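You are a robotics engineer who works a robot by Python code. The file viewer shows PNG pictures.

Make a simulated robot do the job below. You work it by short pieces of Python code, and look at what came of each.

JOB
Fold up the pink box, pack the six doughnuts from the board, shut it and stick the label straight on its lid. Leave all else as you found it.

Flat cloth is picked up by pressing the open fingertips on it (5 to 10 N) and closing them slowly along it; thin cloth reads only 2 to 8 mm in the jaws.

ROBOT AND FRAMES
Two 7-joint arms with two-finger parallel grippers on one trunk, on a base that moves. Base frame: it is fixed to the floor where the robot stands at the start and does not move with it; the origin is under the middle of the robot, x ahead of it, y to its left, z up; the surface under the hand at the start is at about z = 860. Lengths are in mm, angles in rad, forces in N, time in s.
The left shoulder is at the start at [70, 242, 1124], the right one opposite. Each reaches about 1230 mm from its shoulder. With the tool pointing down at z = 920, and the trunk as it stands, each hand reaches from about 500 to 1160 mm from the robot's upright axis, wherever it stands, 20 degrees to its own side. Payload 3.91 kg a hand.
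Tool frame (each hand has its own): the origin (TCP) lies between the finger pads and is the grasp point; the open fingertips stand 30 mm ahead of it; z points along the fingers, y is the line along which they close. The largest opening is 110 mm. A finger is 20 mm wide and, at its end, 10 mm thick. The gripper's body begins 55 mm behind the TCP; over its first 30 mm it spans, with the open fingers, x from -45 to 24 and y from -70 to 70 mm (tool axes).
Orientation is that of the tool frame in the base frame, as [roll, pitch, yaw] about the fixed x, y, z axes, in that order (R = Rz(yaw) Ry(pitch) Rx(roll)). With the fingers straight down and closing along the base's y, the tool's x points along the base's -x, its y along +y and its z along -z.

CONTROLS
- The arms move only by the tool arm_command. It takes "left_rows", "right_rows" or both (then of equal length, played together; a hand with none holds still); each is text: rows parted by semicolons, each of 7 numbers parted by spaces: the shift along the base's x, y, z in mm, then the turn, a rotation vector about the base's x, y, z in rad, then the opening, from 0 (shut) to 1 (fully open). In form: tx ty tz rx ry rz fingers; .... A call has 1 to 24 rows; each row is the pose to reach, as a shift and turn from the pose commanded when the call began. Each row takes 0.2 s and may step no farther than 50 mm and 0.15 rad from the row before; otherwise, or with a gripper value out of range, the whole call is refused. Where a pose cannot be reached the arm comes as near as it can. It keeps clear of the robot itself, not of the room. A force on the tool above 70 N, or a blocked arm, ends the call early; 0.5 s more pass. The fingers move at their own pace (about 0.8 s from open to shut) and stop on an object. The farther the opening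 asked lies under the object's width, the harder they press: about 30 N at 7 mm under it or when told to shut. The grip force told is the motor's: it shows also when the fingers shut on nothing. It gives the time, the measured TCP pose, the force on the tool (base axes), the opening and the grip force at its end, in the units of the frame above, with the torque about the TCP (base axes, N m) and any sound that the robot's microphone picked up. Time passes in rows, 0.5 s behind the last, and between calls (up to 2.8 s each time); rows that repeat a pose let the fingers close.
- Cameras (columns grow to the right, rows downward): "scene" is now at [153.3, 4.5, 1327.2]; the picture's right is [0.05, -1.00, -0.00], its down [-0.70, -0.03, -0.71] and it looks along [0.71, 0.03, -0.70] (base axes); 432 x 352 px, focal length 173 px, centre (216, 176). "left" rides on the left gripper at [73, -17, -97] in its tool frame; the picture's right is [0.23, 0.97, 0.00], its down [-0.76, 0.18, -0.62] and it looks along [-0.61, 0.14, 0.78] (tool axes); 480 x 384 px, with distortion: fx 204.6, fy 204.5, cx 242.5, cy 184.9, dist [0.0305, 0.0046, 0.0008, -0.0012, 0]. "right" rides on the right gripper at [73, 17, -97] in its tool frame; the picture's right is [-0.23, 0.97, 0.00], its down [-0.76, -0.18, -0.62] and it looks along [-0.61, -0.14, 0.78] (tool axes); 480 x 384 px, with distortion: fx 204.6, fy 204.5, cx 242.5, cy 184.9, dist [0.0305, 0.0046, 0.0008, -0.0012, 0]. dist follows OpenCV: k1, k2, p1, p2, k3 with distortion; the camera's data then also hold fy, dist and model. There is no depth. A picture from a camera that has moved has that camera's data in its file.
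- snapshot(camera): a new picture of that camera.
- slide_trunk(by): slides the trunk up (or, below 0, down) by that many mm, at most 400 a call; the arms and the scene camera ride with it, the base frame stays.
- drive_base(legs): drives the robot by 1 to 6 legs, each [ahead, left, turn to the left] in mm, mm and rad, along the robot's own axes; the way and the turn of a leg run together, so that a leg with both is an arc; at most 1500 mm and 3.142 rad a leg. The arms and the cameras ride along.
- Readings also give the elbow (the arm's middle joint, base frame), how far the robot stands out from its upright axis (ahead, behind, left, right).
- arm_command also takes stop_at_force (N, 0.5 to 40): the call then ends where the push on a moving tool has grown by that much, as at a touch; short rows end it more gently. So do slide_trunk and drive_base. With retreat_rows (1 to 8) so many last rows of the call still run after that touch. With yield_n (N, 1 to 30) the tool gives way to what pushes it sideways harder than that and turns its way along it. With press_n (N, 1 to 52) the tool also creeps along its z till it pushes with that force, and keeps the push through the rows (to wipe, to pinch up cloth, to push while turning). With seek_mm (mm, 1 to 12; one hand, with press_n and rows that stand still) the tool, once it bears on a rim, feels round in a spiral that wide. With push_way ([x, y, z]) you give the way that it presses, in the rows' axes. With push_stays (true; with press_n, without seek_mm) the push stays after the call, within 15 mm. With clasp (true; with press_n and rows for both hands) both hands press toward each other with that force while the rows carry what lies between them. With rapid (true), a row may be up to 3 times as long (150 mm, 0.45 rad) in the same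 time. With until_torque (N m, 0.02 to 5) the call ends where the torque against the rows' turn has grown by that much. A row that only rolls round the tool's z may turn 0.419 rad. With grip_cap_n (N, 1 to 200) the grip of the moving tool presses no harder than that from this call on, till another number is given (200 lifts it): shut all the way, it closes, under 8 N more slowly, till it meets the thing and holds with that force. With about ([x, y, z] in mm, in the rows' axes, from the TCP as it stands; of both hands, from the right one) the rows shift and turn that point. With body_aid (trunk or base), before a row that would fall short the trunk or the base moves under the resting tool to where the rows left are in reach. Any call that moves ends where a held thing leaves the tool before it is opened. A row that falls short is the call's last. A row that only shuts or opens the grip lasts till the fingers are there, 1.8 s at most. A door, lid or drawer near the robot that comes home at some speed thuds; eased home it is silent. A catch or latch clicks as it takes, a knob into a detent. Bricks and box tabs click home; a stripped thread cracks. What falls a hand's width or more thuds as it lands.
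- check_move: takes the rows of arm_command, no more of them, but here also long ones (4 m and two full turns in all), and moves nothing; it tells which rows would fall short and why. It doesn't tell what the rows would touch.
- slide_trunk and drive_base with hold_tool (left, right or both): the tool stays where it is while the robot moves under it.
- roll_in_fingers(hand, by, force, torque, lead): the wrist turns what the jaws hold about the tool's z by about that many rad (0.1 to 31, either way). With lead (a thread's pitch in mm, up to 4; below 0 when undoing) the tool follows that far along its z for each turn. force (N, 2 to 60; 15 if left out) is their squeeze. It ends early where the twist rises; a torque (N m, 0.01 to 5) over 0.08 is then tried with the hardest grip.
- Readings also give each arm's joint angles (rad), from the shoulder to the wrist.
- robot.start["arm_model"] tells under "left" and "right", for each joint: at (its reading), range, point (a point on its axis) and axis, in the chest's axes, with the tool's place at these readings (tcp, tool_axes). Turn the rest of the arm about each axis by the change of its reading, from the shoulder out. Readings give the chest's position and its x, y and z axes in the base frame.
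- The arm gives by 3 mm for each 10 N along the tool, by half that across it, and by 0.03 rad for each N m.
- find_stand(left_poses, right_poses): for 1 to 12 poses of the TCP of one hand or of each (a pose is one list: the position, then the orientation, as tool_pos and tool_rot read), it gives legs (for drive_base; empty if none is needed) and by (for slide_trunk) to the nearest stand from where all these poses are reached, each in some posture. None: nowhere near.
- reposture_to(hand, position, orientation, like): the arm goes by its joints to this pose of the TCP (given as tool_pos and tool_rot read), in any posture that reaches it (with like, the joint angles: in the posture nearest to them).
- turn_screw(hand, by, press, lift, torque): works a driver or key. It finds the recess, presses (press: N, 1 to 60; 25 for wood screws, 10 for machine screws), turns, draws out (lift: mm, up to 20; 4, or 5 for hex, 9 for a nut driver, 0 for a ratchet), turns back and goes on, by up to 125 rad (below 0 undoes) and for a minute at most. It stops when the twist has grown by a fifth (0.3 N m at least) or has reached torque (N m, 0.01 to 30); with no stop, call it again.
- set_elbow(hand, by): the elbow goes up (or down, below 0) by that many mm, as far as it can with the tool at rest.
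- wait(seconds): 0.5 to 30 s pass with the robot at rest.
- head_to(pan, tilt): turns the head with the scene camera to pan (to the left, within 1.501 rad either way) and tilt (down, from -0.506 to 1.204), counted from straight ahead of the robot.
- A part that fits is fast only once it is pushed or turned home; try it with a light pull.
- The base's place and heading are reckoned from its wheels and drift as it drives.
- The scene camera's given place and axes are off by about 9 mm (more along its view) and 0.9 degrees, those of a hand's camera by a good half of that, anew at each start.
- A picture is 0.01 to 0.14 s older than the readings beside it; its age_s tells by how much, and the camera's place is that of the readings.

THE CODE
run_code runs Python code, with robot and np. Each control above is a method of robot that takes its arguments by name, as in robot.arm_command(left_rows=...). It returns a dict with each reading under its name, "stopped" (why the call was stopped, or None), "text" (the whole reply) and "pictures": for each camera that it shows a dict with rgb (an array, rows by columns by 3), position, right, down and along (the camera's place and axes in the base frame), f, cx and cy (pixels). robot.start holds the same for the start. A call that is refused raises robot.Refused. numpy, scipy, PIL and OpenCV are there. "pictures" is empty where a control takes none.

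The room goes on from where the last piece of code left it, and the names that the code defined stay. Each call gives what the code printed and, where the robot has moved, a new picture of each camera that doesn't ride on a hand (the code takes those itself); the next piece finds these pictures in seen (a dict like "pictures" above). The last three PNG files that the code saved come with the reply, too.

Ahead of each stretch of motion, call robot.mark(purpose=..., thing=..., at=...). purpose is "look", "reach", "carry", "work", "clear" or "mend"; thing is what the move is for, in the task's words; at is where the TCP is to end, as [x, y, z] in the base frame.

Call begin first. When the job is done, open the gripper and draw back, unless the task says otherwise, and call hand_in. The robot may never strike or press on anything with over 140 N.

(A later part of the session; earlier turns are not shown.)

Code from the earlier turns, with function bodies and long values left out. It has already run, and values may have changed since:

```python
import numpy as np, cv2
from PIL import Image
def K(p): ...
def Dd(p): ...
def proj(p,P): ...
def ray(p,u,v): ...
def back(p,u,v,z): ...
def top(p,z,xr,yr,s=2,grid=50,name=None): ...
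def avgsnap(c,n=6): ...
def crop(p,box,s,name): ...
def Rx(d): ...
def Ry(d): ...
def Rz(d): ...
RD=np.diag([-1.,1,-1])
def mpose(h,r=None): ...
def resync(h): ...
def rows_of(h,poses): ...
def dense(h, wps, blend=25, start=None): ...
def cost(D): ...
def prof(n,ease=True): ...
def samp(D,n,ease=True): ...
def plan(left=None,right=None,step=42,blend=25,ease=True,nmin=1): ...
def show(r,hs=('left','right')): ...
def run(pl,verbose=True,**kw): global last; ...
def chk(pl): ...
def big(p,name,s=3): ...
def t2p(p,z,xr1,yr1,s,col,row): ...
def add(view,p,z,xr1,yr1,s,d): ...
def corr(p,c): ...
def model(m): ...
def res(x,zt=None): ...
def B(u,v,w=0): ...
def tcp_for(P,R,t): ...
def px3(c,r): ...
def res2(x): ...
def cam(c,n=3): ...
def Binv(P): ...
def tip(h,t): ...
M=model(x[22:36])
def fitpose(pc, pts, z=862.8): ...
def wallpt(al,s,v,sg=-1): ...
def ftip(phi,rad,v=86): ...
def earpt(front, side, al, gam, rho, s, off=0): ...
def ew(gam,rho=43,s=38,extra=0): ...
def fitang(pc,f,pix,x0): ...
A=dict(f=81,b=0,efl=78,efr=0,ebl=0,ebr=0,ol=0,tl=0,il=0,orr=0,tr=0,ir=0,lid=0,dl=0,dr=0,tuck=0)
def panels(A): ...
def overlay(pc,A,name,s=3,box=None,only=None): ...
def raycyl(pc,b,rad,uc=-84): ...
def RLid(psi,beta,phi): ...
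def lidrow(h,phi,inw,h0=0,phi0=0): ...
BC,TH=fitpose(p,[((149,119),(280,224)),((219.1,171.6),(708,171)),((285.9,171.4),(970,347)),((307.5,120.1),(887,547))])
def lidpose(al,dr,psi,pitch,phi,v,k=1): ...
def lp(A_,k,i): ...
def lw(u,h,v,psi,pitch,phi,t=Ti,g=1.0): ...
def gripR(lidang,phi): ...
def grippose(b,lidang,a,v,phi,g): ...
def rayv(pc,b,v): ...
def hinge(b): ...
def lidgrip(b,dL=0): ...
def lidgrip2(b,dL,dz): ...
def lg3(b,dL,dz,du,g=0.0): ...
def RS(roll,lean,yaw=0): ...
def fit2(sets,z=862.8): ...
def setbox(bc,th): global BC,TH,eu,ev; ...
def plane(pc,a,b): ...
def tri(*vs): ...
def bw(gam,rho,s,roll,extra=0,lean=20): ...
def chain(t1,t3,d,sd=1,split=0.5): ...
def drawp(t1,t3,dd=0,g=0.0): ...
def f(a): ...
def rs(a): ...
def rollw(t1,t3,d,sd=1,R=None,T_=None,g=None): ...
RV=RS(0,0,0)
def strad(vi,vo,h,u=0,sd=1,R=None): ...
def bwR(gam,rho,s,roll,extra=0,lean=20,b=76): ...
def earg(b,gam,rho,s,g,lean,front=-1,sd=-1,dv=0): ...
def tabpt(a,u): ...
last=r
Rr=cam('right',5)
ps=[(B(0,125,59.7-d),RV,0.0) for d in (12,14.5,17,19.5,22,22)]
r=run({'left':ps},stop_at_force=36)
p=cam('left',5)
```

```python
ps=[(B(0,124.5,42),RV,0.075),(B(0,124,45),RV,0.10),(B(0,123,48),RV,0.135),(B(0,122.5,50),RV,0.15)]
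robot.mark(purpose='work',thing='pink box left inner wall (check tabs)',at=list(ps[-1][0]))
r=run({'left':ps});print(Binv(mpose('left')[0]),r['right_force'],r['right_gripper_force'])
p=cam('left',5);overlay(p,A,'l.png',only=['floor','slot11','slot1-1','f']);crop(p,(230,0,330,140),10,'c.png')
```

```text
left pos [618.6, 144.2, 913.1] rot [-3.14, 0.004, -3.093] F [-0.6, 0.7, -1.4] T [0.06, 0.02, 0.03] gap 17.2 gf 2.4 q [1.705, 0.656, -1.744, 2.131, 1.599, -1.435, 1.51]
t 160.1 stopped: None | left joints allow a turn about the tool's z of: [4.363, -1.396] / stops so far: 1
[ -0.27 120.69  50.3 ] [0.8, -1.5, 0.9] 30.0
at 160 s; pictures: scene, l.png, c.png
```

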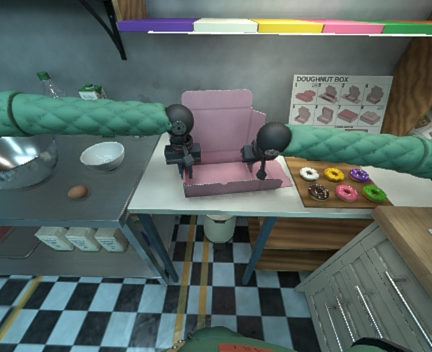

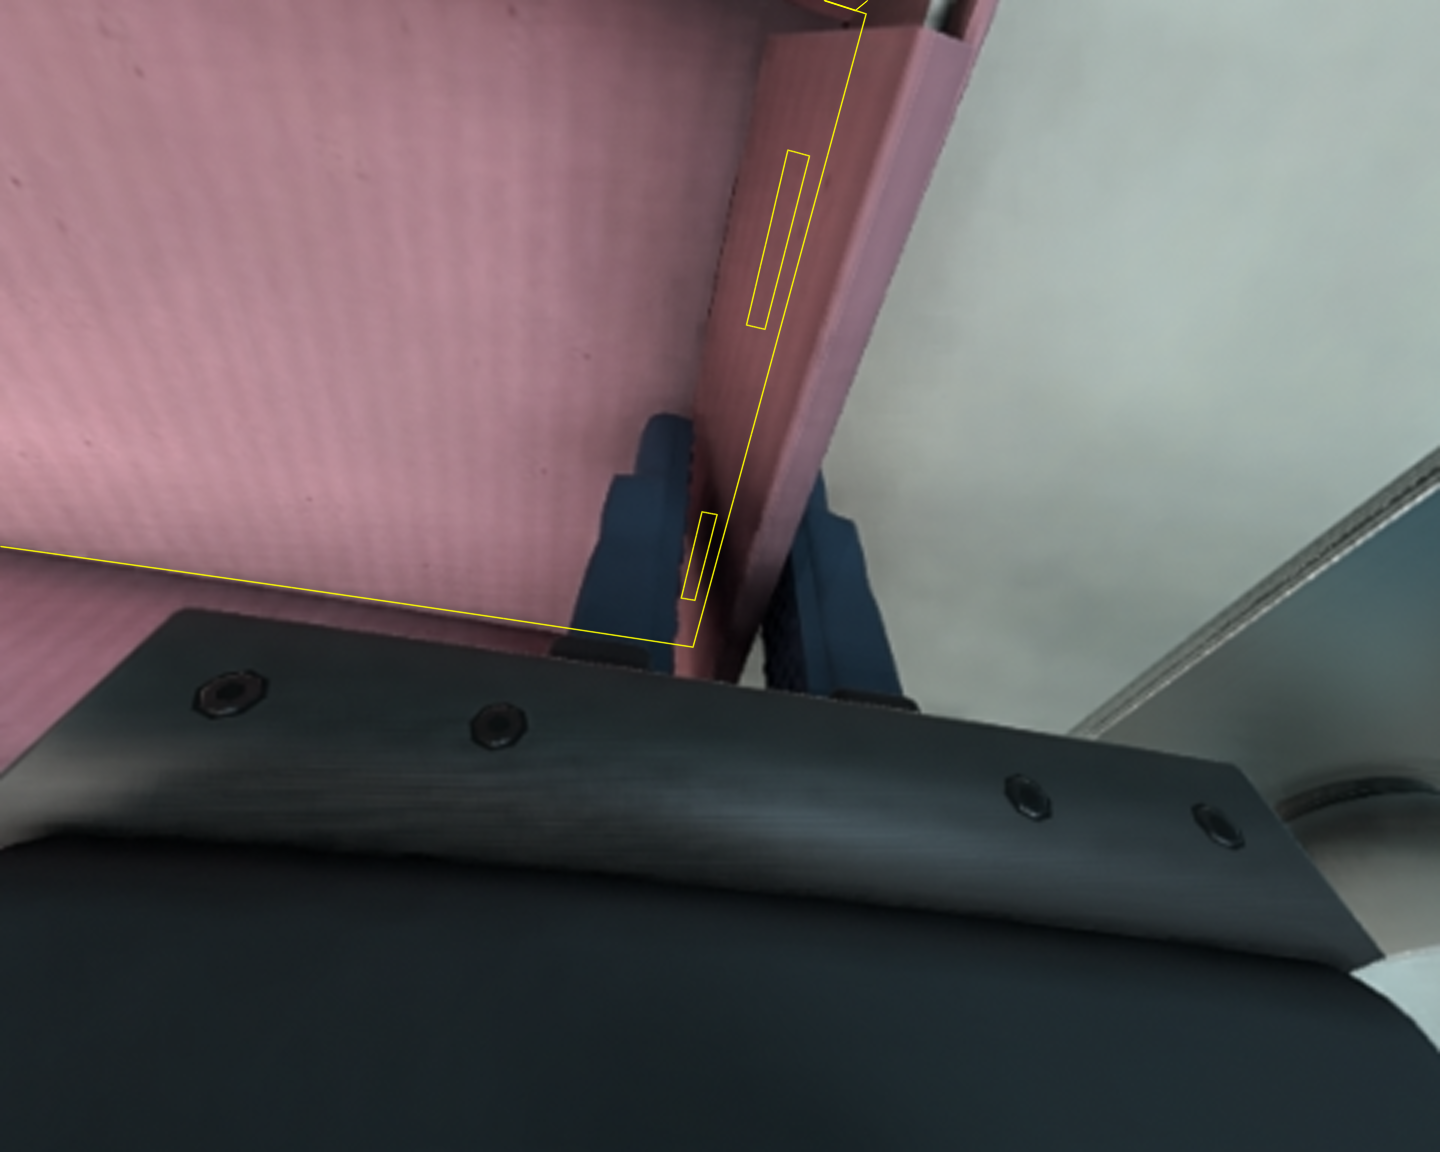

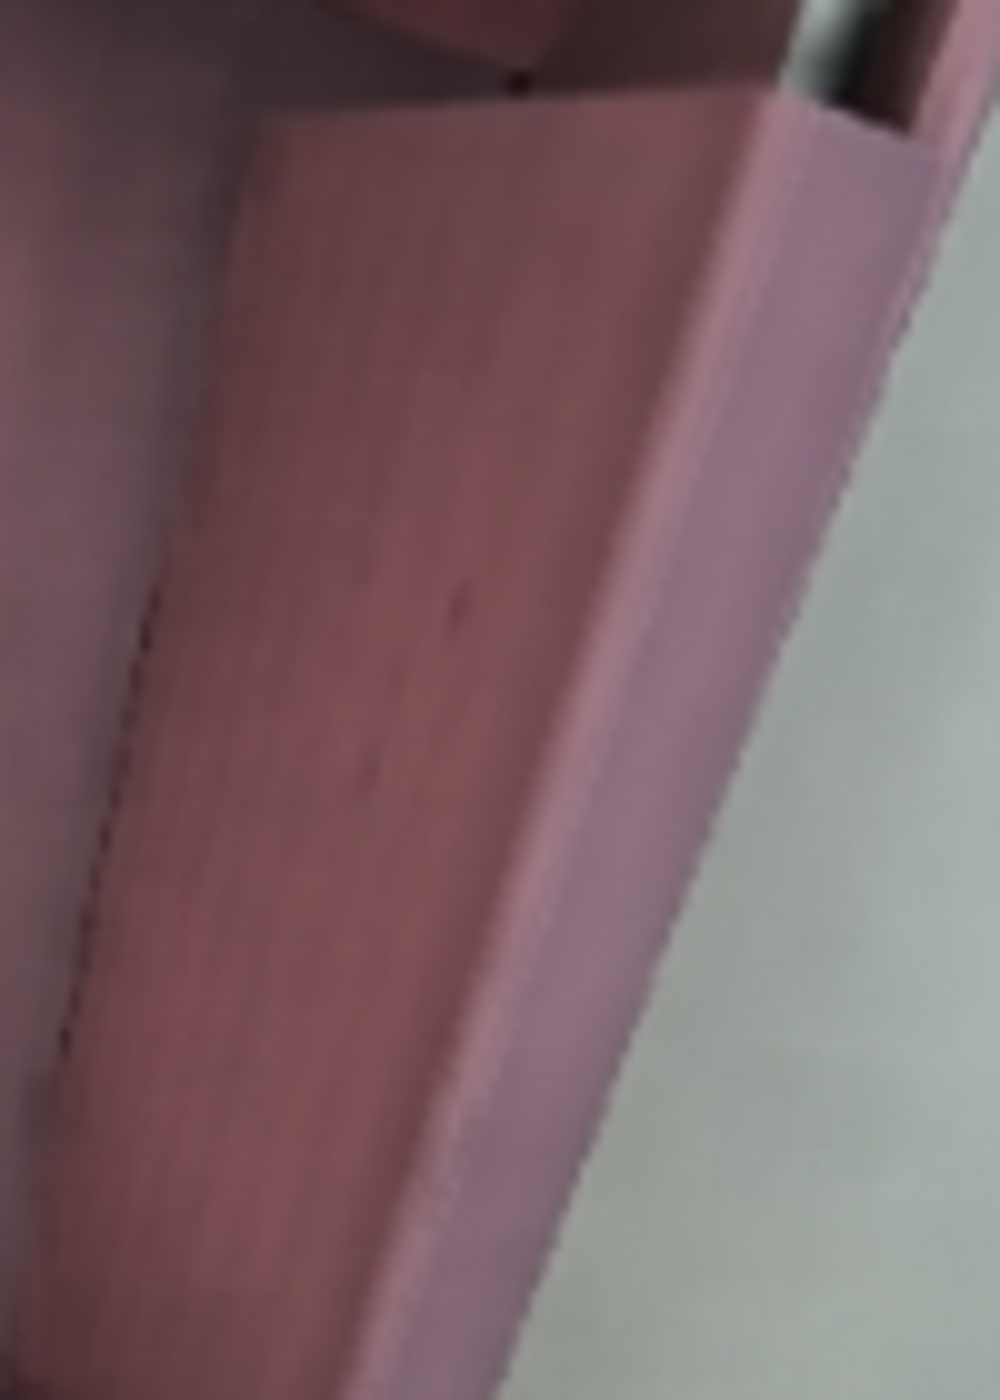

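```python
resync('left')
def RT(yaw,phi,roll=0): return Rz(TH)@Rx(roll)@Rz(-yaw)@Rx(phi)@RD
def twof(u,v,h,yaw,phi,gap,roll=0,cx=10):
    R=RT(yaw,phi,roll);return (tcp_for(B(u,v,h),R,(cx,-gap/2,30)),R,gap/110)
def fpts(q,side):
    gap=q[2]*110
    return np.array([Binv(q[0]+q[1]@np.array([x,side*(gap/2+y),z])) for x in np.linspace(-10,10,11) for y,z in [(0,30),(10,30),(0,20),(0,10),(17,8),(0,-10),(0,-30),(20,-30)]])
w=[twof(-10,112.5,24,0,4,28),twof(-12,113.5,32,6,12,44),twof(-15,114.5,39,16,21,56),twof(-18,115.5,43,30,28,60),twof(-21,116,44,48,32,60),twof(-23,117,44,65,32,60,2),twof(-25,119,43,78,32,60,5),twof(-25,120.5,41,78,32,60,5)]
for q in w:
    hi=fpts(q,1);lo=fpts(q,-1);m=(hi[:,1]>117)&(hi[:,1]<133)
    print('hi min h over wall',hi[m,2].min().round(1) if m.any() else None,'hi tip edge',Binv(q[0]+q[1]@np.array([10,q[2]*55,30])).round(1),Binv(q[0]+q[1]@np.array([-10,q[2]*55,30])).round(1),'lo max v',lo[lo[:,2]<66,1].max().round(1),'wrist',Binv(q[0]-q[1][:,2]*190).round(0))
pl=plan(left=w,step=36,blend=6);chk(pl)
```

```text
hi min h over wall None hi tip edge [-10.  140.4  26. ] [ 10.  140.4  26. ] lo max v 112.5 wrist [  0. 111. 244.]
hi min h over wall None hi tip edge [ -7.5 156.3  41.1] [ 12.4 154.2  41.1] lo max v 113.5 wrist [ -5.  88. 252.]
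hi min h over wall None hi tip edge [ -0.6 164.8  59.1] [ 18.6 159.2  59.1] lo max v 114.5 wrist [-20.  61. 254.]
hi min h over wall 124.1 hi tip edge [  8.5 161.4  71.2] [ 25.8 151.4  71.2] lo max v 115.5 wrist [-48.  44. 251.]
hi min h over wall 84.3 hi tip edge [ 16.8 150.   75.8] [ 30.2 135.2  75.8] lo max v 116.0 wrist [-82.  48. 246.]
hi min h over wall 75.9 hi tip edge [ 23.1 137.4  76.5] [ 31.6 119.3  75.9] lo max v 117.0 wrist [-101.   62.  245.]
hi min h over wall 74.7 hi tip edge [ 24.8 126.8  75.6] [ 28.9 107.3  73.9] lo max v 119.0 wrist [-112.   73.  242.]
hi min h over wall 72.7 hi tip edge [ 24.8 128.3  73.6] [ 28.9 108.8  71.9] lo max v 120.5 wrist [-112.   74.  240.]
17 rows: every row is in reach
at 160 s; pictures: scene
```

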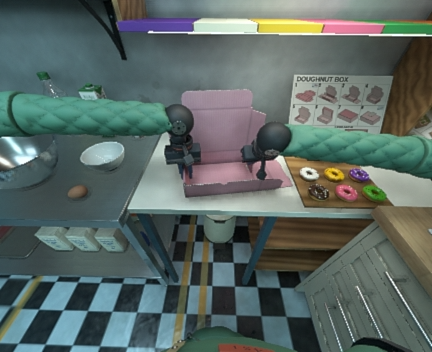

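```python
robot.mark(purpose='work',thing='pink box left inner wall (hold out and press its top)',at=list(w[-1][0]))
r=run(pl);print(Binv(tip('left',(10,-30,30))),Binv(tip('left',(10,30,30))),r['right_force'],r['left_elbow'])
p=cam('left',5);A.update(tl=80,il=98);overlay(p,A,'l.png');Sx=cam('scene',8);overlay(Sx,A,'s.png',10,(150,105,260,205))
```

```text
left pos [607.2, 130.6, 946.0] rot [2.569, -0.083, 1.828] F [1.9, -3.7, 2.3] T [-0.15, -0.02, 0.0] gap 59.4 gf 0.1 q [1.925, 0.511, -1.937, 2.302, 1.185, -1.552, 0.471]
t 163.8 stopped: None | left joints allow a turn about the tool's z of: [3.665, -2.793] / stops so far: 1
[-23.86 118.97  42.7 ] [ 26.05 126.67  75.1 ] [-1.1, 2.2, 2.0] [533.9, 568.2, 1272.9]
at 164 s; pictures: scene, l.png, s.png
```

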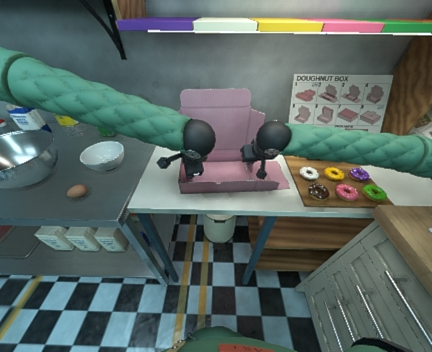

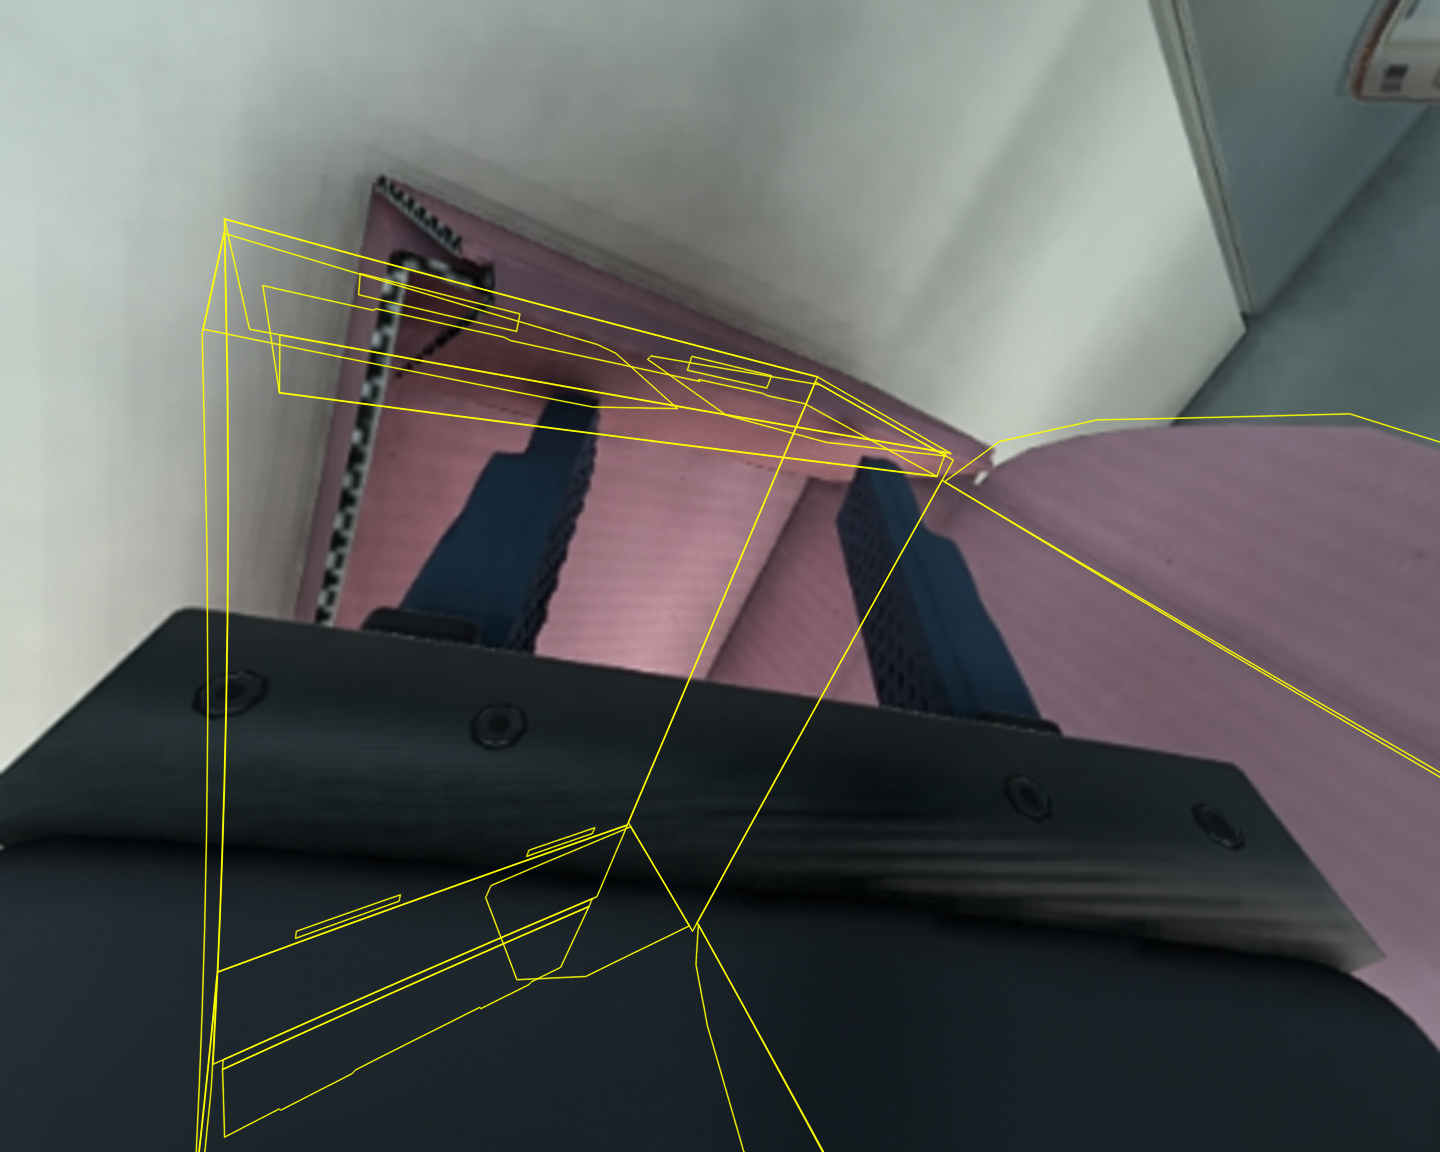

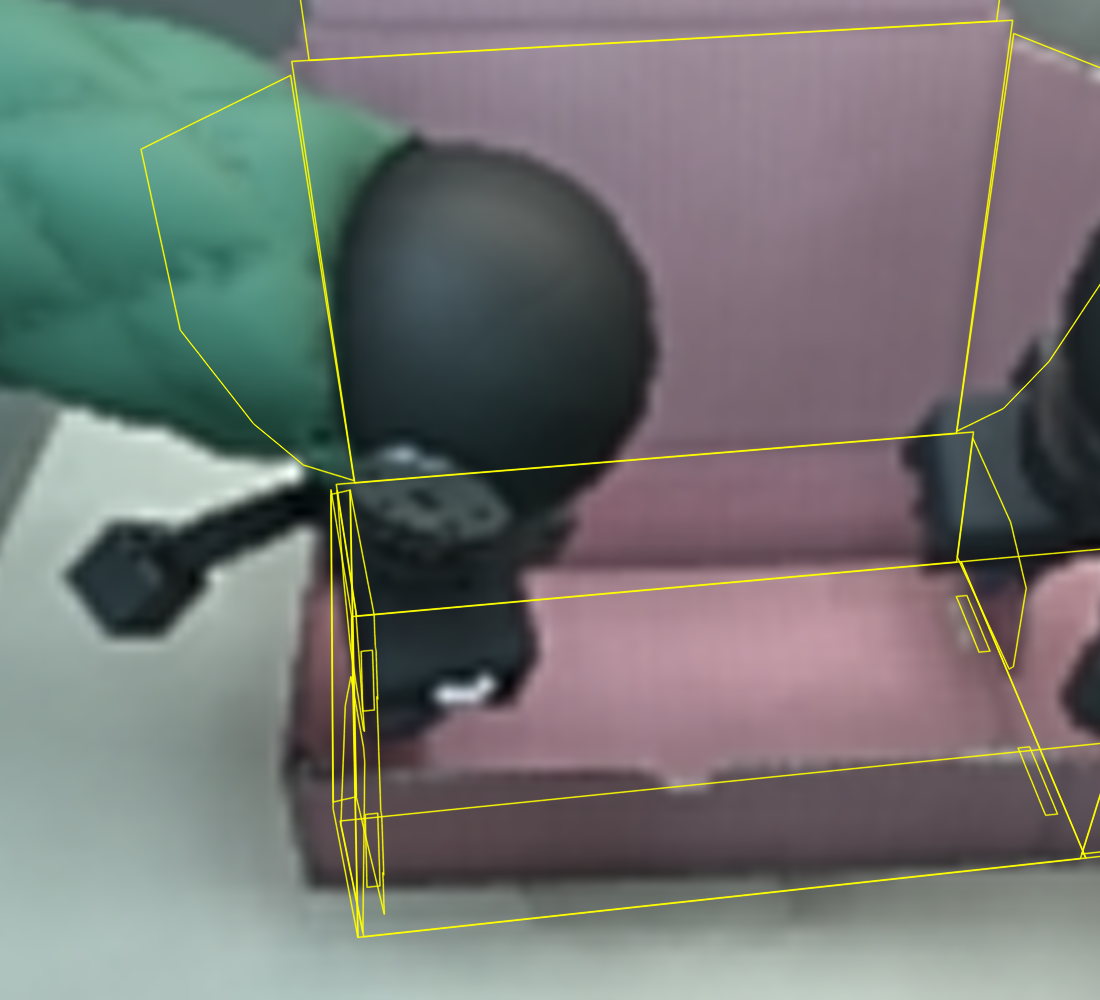

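```python
Rr=cam('right',5);big(Rr,'r.png',3) if False else Image.fromarray(cv2.resize(Rr['rgb'],None,fx=3,fy=3,interpolation=cv2.INTER_CUBIC)).save('r.png')
Image.fromarray(cv2.resize(p['rgb'][40:240,90:350],None,fx=6,fy=6,interpolation=cv2.INTER_CUBIC)).save('l.png')
print(M)
```

```text
{'BLf': (np.float64(62.099094707668904), np.float64(122.20246510888846)), 'BLn': (np.float64(27.326880214310425), np.float64(122.20246510888846)), 'FLf': (np.float64(-27.326880214310425), np.float64(122.20246510888846)), 'FLn': (np.float64(-62.099094707668904), np.float64(122.20246510888846)), 'BRf': (np.float64(62.099094707668904), np.float64(-122.20246510888846)), 'BRn': (np.float64(27.326880214310425), np.float64(-122.20246510888846)), 'FRf': (np.float64(-27.326880214310425), np.float64(-122.20246510888846)), 'FRn': (np.float64(-62.099094707668904), np.float64(-122.20246510888846)), 'BLc': (np.float64(44.712987460989666), np.float64(122.20246510888846)), 'FLc': (np.float64(-44.712987460989666), np.float64(122.20246510888846)), 'BRc': (np.float64(44.712987460989666), np.float64(-122.20246510888846)), 'FRc': (np.float64(-44.712987460989666), np.float64(-122.20246510888846)), 'notch': (np.float64(-136.45632375608423), 0), 'wFL': (np.float64(-147.0033150709271), np.float64(125.7125864263757)), 'iBR': (np.float64(78.70637841629214), np.float64(-260.3303139668707)), 'iBL': (np.float64(78.70637841629214), np.float64(260.3303139668707)), 'iFL': (np.float64(-78.70637841629214), np.float64(260.3303139668707)), 'iFR': (np.float64(-78.70637841629214), np.float64(-260.3303139668707)), 'lidR': (np.float64(148.98346203800398), np.float64(-118.58294053703956)), 'lidL': (np.float64(148.98346203800398), np.float64(118.58294053703956)), 'eBL': (np.float64(129.08132657616196), np.float64(206.22517645956853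)), 'eBR': (np.float64(129.08132657616196), np.float64(-206.22517645956853)), 'tuckR': (np.float64(313.8402164705964), np.float64(-113.95154336436904))}
at 164 s; pictures: r.png, l.png
```

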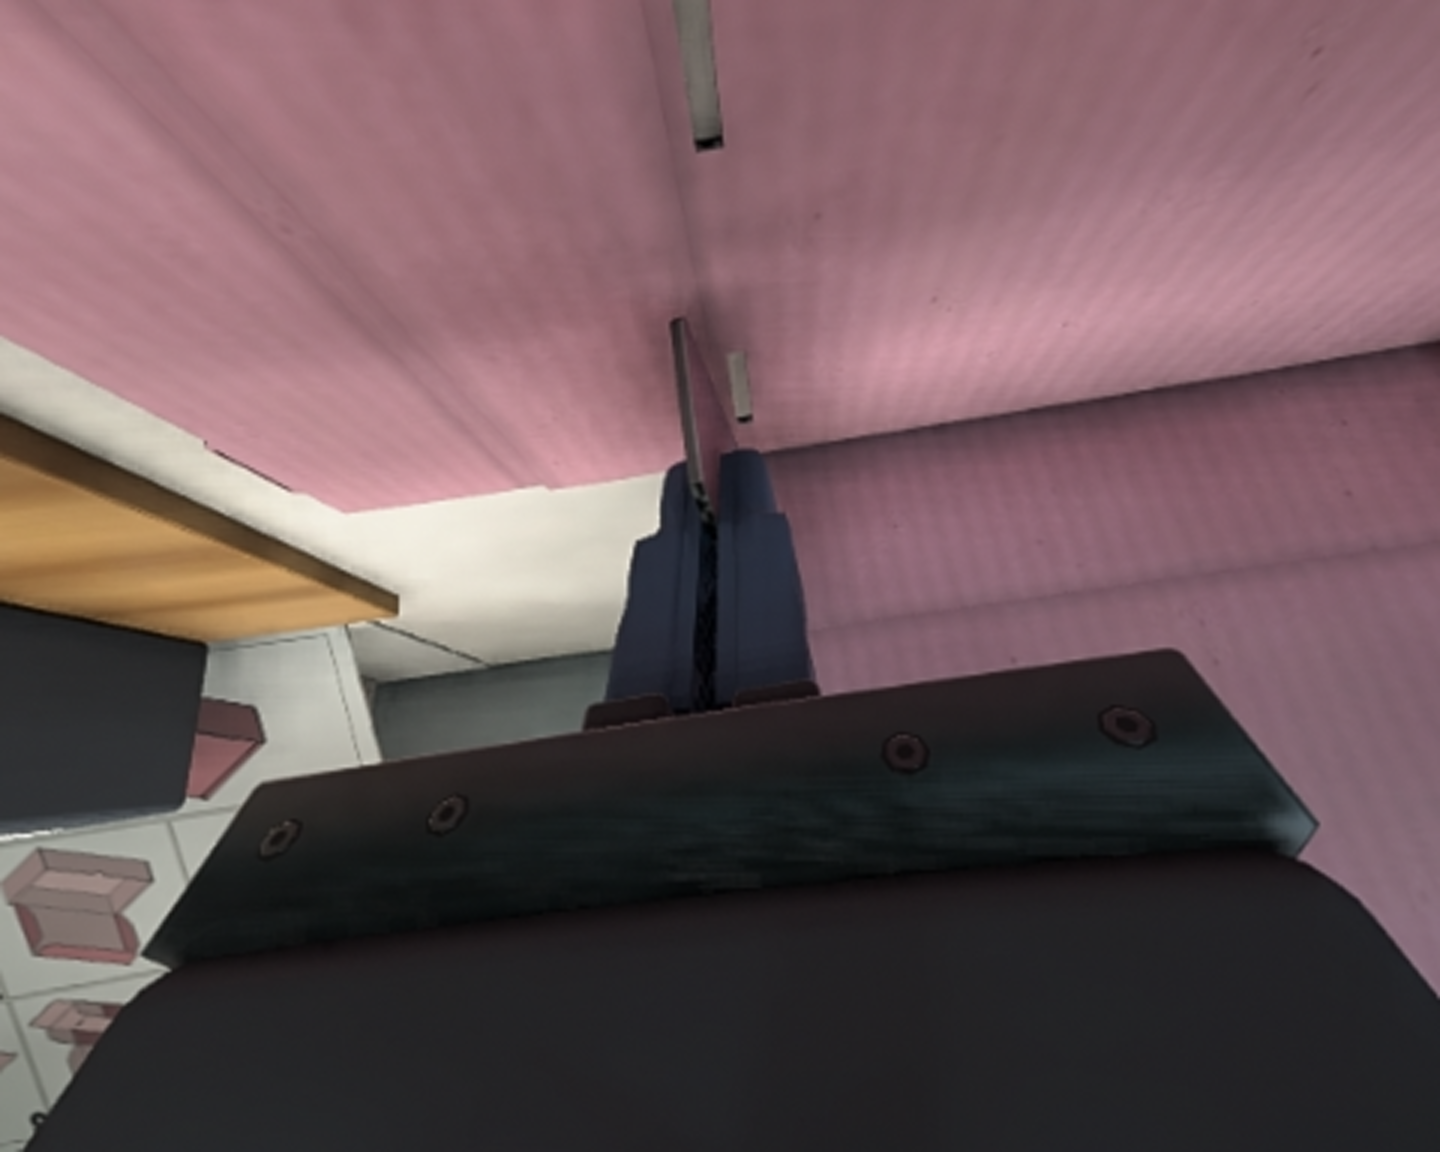

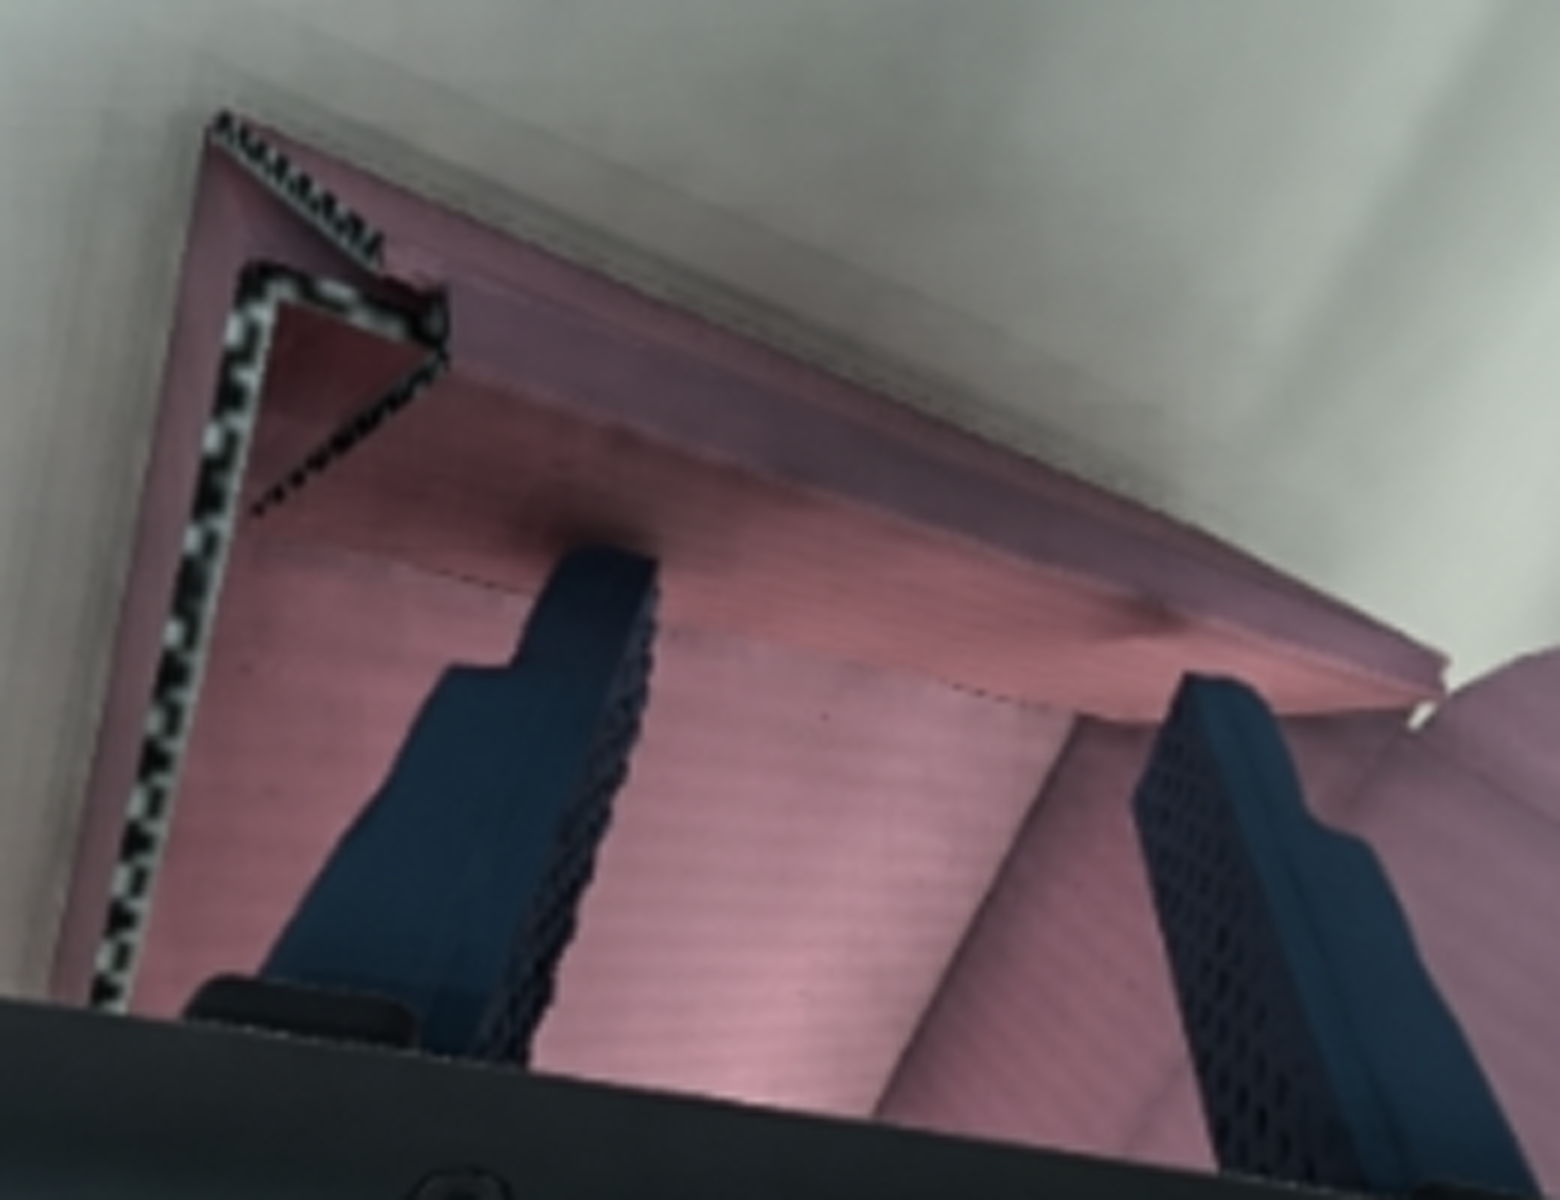

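```python
bc,th=fit2([(Rr,[(M['FRf'],(709,150)),(M['BRn'],(736,353)),(M['BRf'],(745,422)),(M['iBR'],(345,513)),((84,-192),(550,489))]),(p,[((-85,129),(377,181)),((84,60),(757,567))][:1])])
old=(BC.copy(),TH)
setbox(bc,th)
c3=lambda x,y:(270+x/2,120+y/2)
for n,b,z in [('floor back edge',c3(1075,722),0),('floor back edge',c3(875,1110),0),('outer bottom edge',c3(700,305),-2),('outer bottom',c3(1100,480),-2),('outer top front',c3(385,262),63),('strip inner front',c3(448,355),66),('strip outer front',c3(445,290),64),('strip back',c3(1445,690),66),('front wall top corner',c3(255,275),62),('front wall top',c3(110,1000),62)]:
    print(n,Binv(back(p,*px3(*b),862.8+z)).round(1))
def f(a):
    q=chain(a[0],a[1],62.5,1,0.45);q[2]+=1;q2=chain(a[0],a[1],0,1,0.45)+[0,-1,2.5]
    return [np.array([-59,q[1],q[2]]),np.array([31,q[1],q[2]]),np.array([59,q[1],q[2]]),np.array([-81,q2[1],q2[2]]),np.array([81,q2[1],q2[2]])]
x,e=fitang(p,f,[c3(425,567),c3(945,683),c3(1050,712),c3(448,355),c3(1440,693)],[88,240]);print(x,e,f(x))
print(Binv(tip('left',(10,-30,30))),Binv(tip('left',(10,30,30))))
A.update(ol=x[0],tl=(x[1]-x[0])*.45,il=(x[1]-x[0])*.55,ebr=84,f=82)
overlay(p,A,'l.png');overlay(Sx,A,'s.png',7,(150,75,320,205))
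```

```text
fit [637.09  30.9 ] -2.223334426946749 res [[-0.6, -0.1], [-0.5, 0.1], [-1.1, 0.2], [0.7, -0.6], [1.0, -0.1], [0.4, 0.5]]
floor back edge [83.9 86.9  0. ]
floor back edge [ 85.  -20.9   0. ]
outer bottom edge [-26.6 132.6  -2. ]
outer bottom [ 60.  132.9  -2. ]
outer top front [-85.1 130.6  63. ]
strip inner front [-80.5 126.5  66. ]
strip outer front [-81.2 130.5  64. ]
strip back [ 84.2 128.4  66. ]
front wall top corner [-92.5 126.5  62. ]
front wall top [-91.8  64.   62. ]
[ 83.99 236.42] 1.4957610950027913 [array([-59.  ,  93.48,  15.03]), array([31.  , 93.48, 15.03]), array([59.  , 93.48, 15.03]), array([-81.  , 127.05,  68.6 ]), array([ 81.  , 127.05,  68.6 ])]
[-46.21 108.68  42.7 ] [  2.81 120.81  75.1 ]
at 164 s; pictures: l.png, s.png
```

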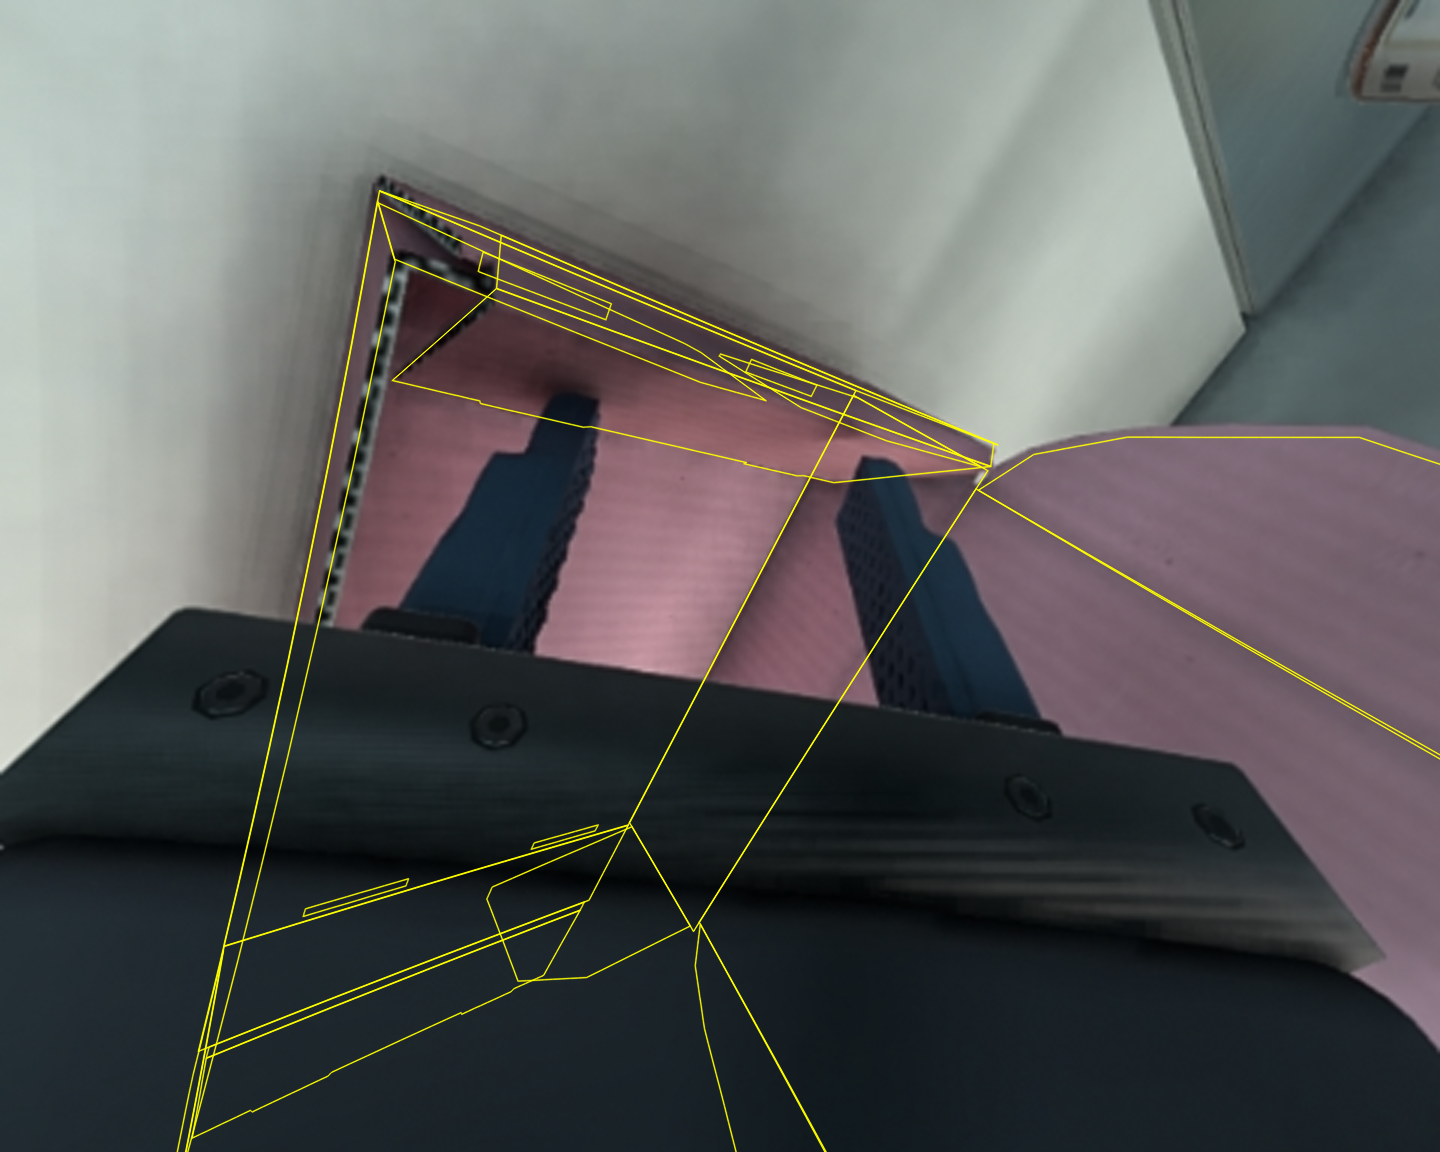

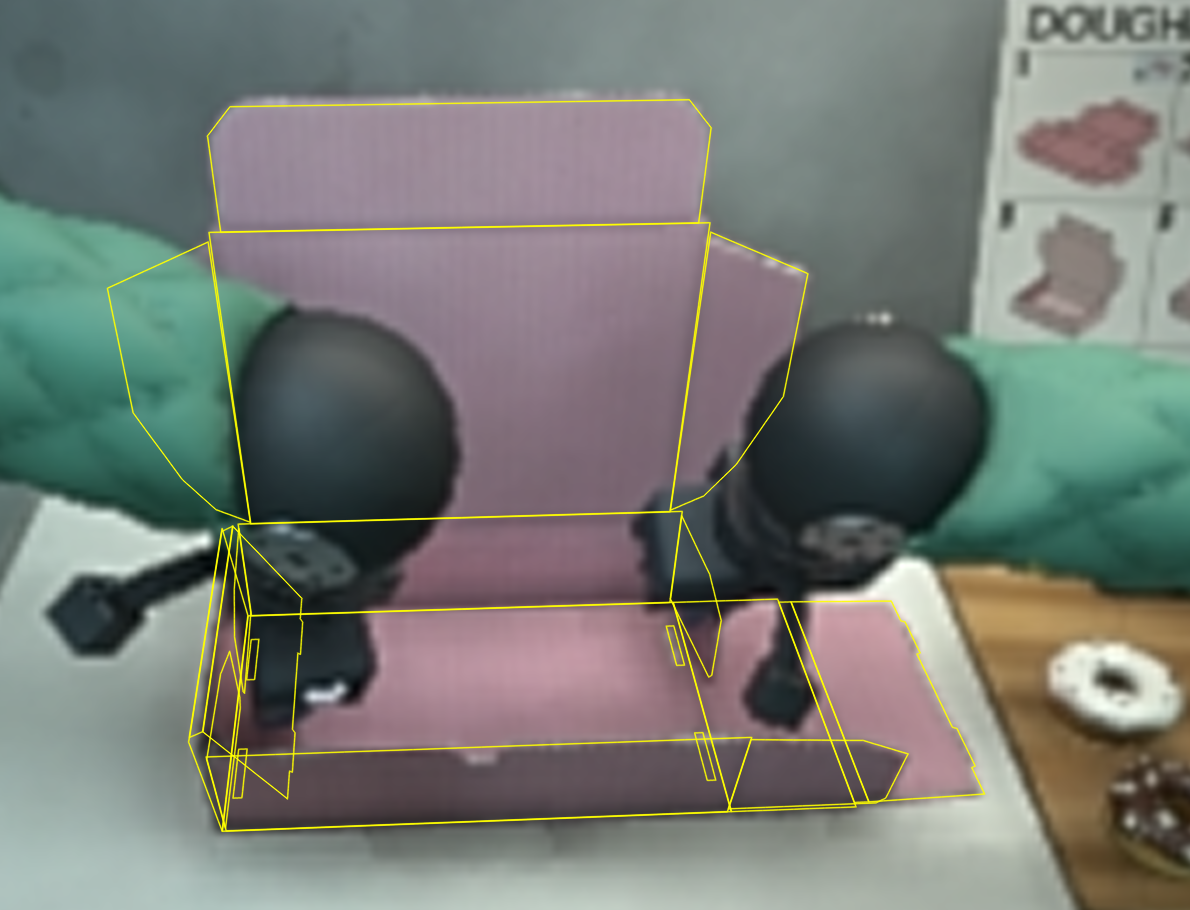

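```python
resync('left')
print(Binv(tip('left',(10,-30,30))))
def solve_yaw(phi,gap,roll,dv,cx=1):
    from scipy.optimize import brentq
    def f_(y):
        R=Rz(-TH)@RT(y,phi,roll);return (R@(np.array([cx,gap/2,30])-np.array([10,-gap/2,30])))[1]-dv
    y=brentq(f_,30,110);R=Rz(-TH)@RT(y,phi,roll);return y,R@(np.array([cx,gap/2,30])-np.array([10,-gap/2,30]))
for dv in (18,20,22,10,1.5): print(dv,solve_yaw(20,93,8,dv))
y1,_=solve_yaw(20,93,8,20)
w=[twof(-46,108.5,42.5,69,27,76,6),twof(-46,107.5,41,y1+1,20.5,92,8)]
for q in w: print(Binv(q[0]+q[1]@np.array([1,q[2]*55,30])))
pl=plan(left=w,step=24,blend=4)
robot.mark(purpose='work',thing='pink box left inner wall (press its top)',at=list(w[-1][0]))
r=run(pl);print(Binv(tip('left',(10,-46,30))),Binv(tip('left',(1,46,30))),r['right_force'],r['left_elbow'])
p=cam('left',5);overlay(p,A,'l.png')
```

```text
[-46.21 108.68  42.7 ]
18 (69.18155141029823, array([84.88, 18.  , 34.65]))
20 (67.81382759759842, array([84.32, 20.  , 34.93]))
22 (66.43648283592275, array([83.7 , 22.  , 35.21]))
10 (74.5747944245152, array([86.64, 10.  , 33.53]))
1.5 (80.21381344031502, array([87.65,  1.5 , 32.33]))
[ 20.44 120.67  78.47]
[ 37.6  125.55  76.07]
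left pos [628.4, 135.2, 947.3] rot [2.736, -0.131, 1.905] F [0.6, -0.7, 0.5] T [-0.04, -0.01, 0.07] gap 91.8 gf 0.1 q [1.904, 0.524, -1.901, 2.197, 1.375, -1.55, 0.393]
t 164.9 stopped: None | left joints allow a turn about the tool's z of: [3.316, -2.793] / stops so far: 1
[-46.85 107.59  40.48] [ 36.85 125.67  75.3 ] [0.4, 0.8, 0.8] [531.2, 574.0, 1262.5]
at 165 s; pictures: scene, l.png
```

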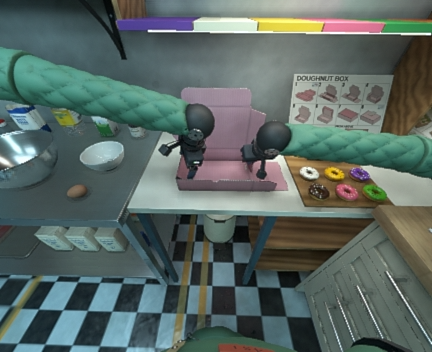

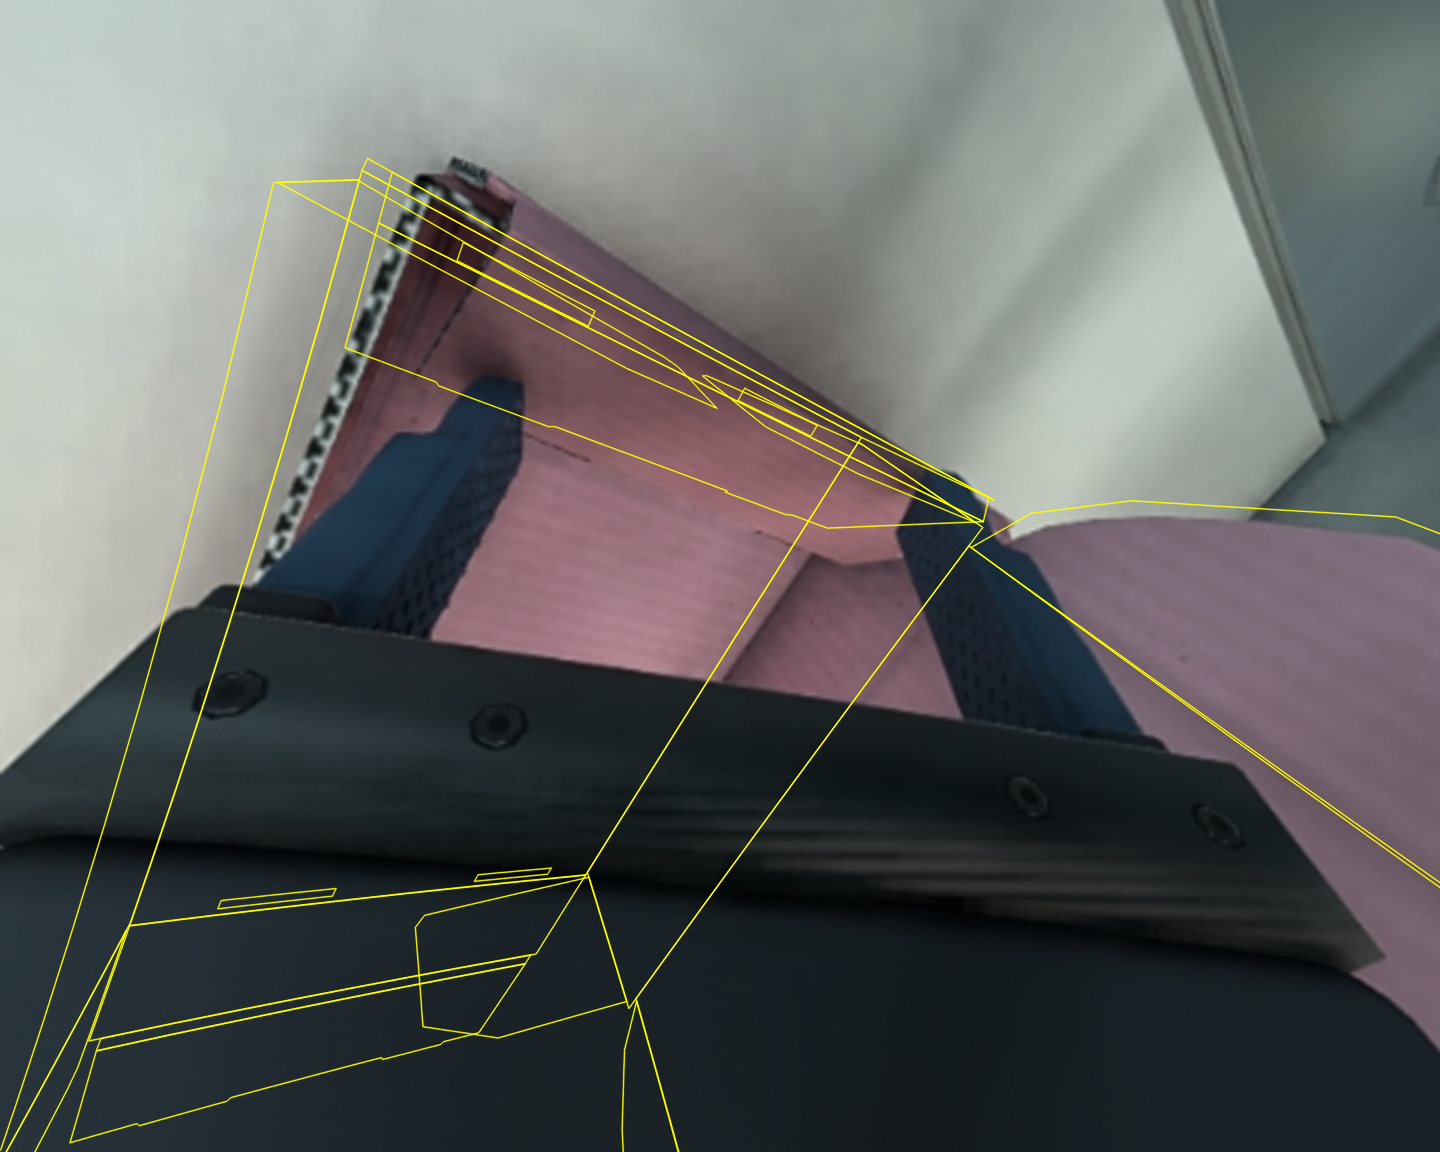

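```python
Rr=cam('right',5);Image.fromarray(cv2.resize(Rr['rgb'],None,fx=3,fy=3,interpolation=cv2.INTER_CUBIC)).save('r.png')
Image.fromarray(cv2.resize(p['rgb'][40:240,90:350],None,fx=6,fy=6,interpolation=cv2.INTER_CUBIC)).save('l.png')
Sx=cam('scene',8);overlay(Sx,A,'s.png',7,(150,75,320,205))
```

```text
at 165 s; pictures: r.png, l.png, s.png
```

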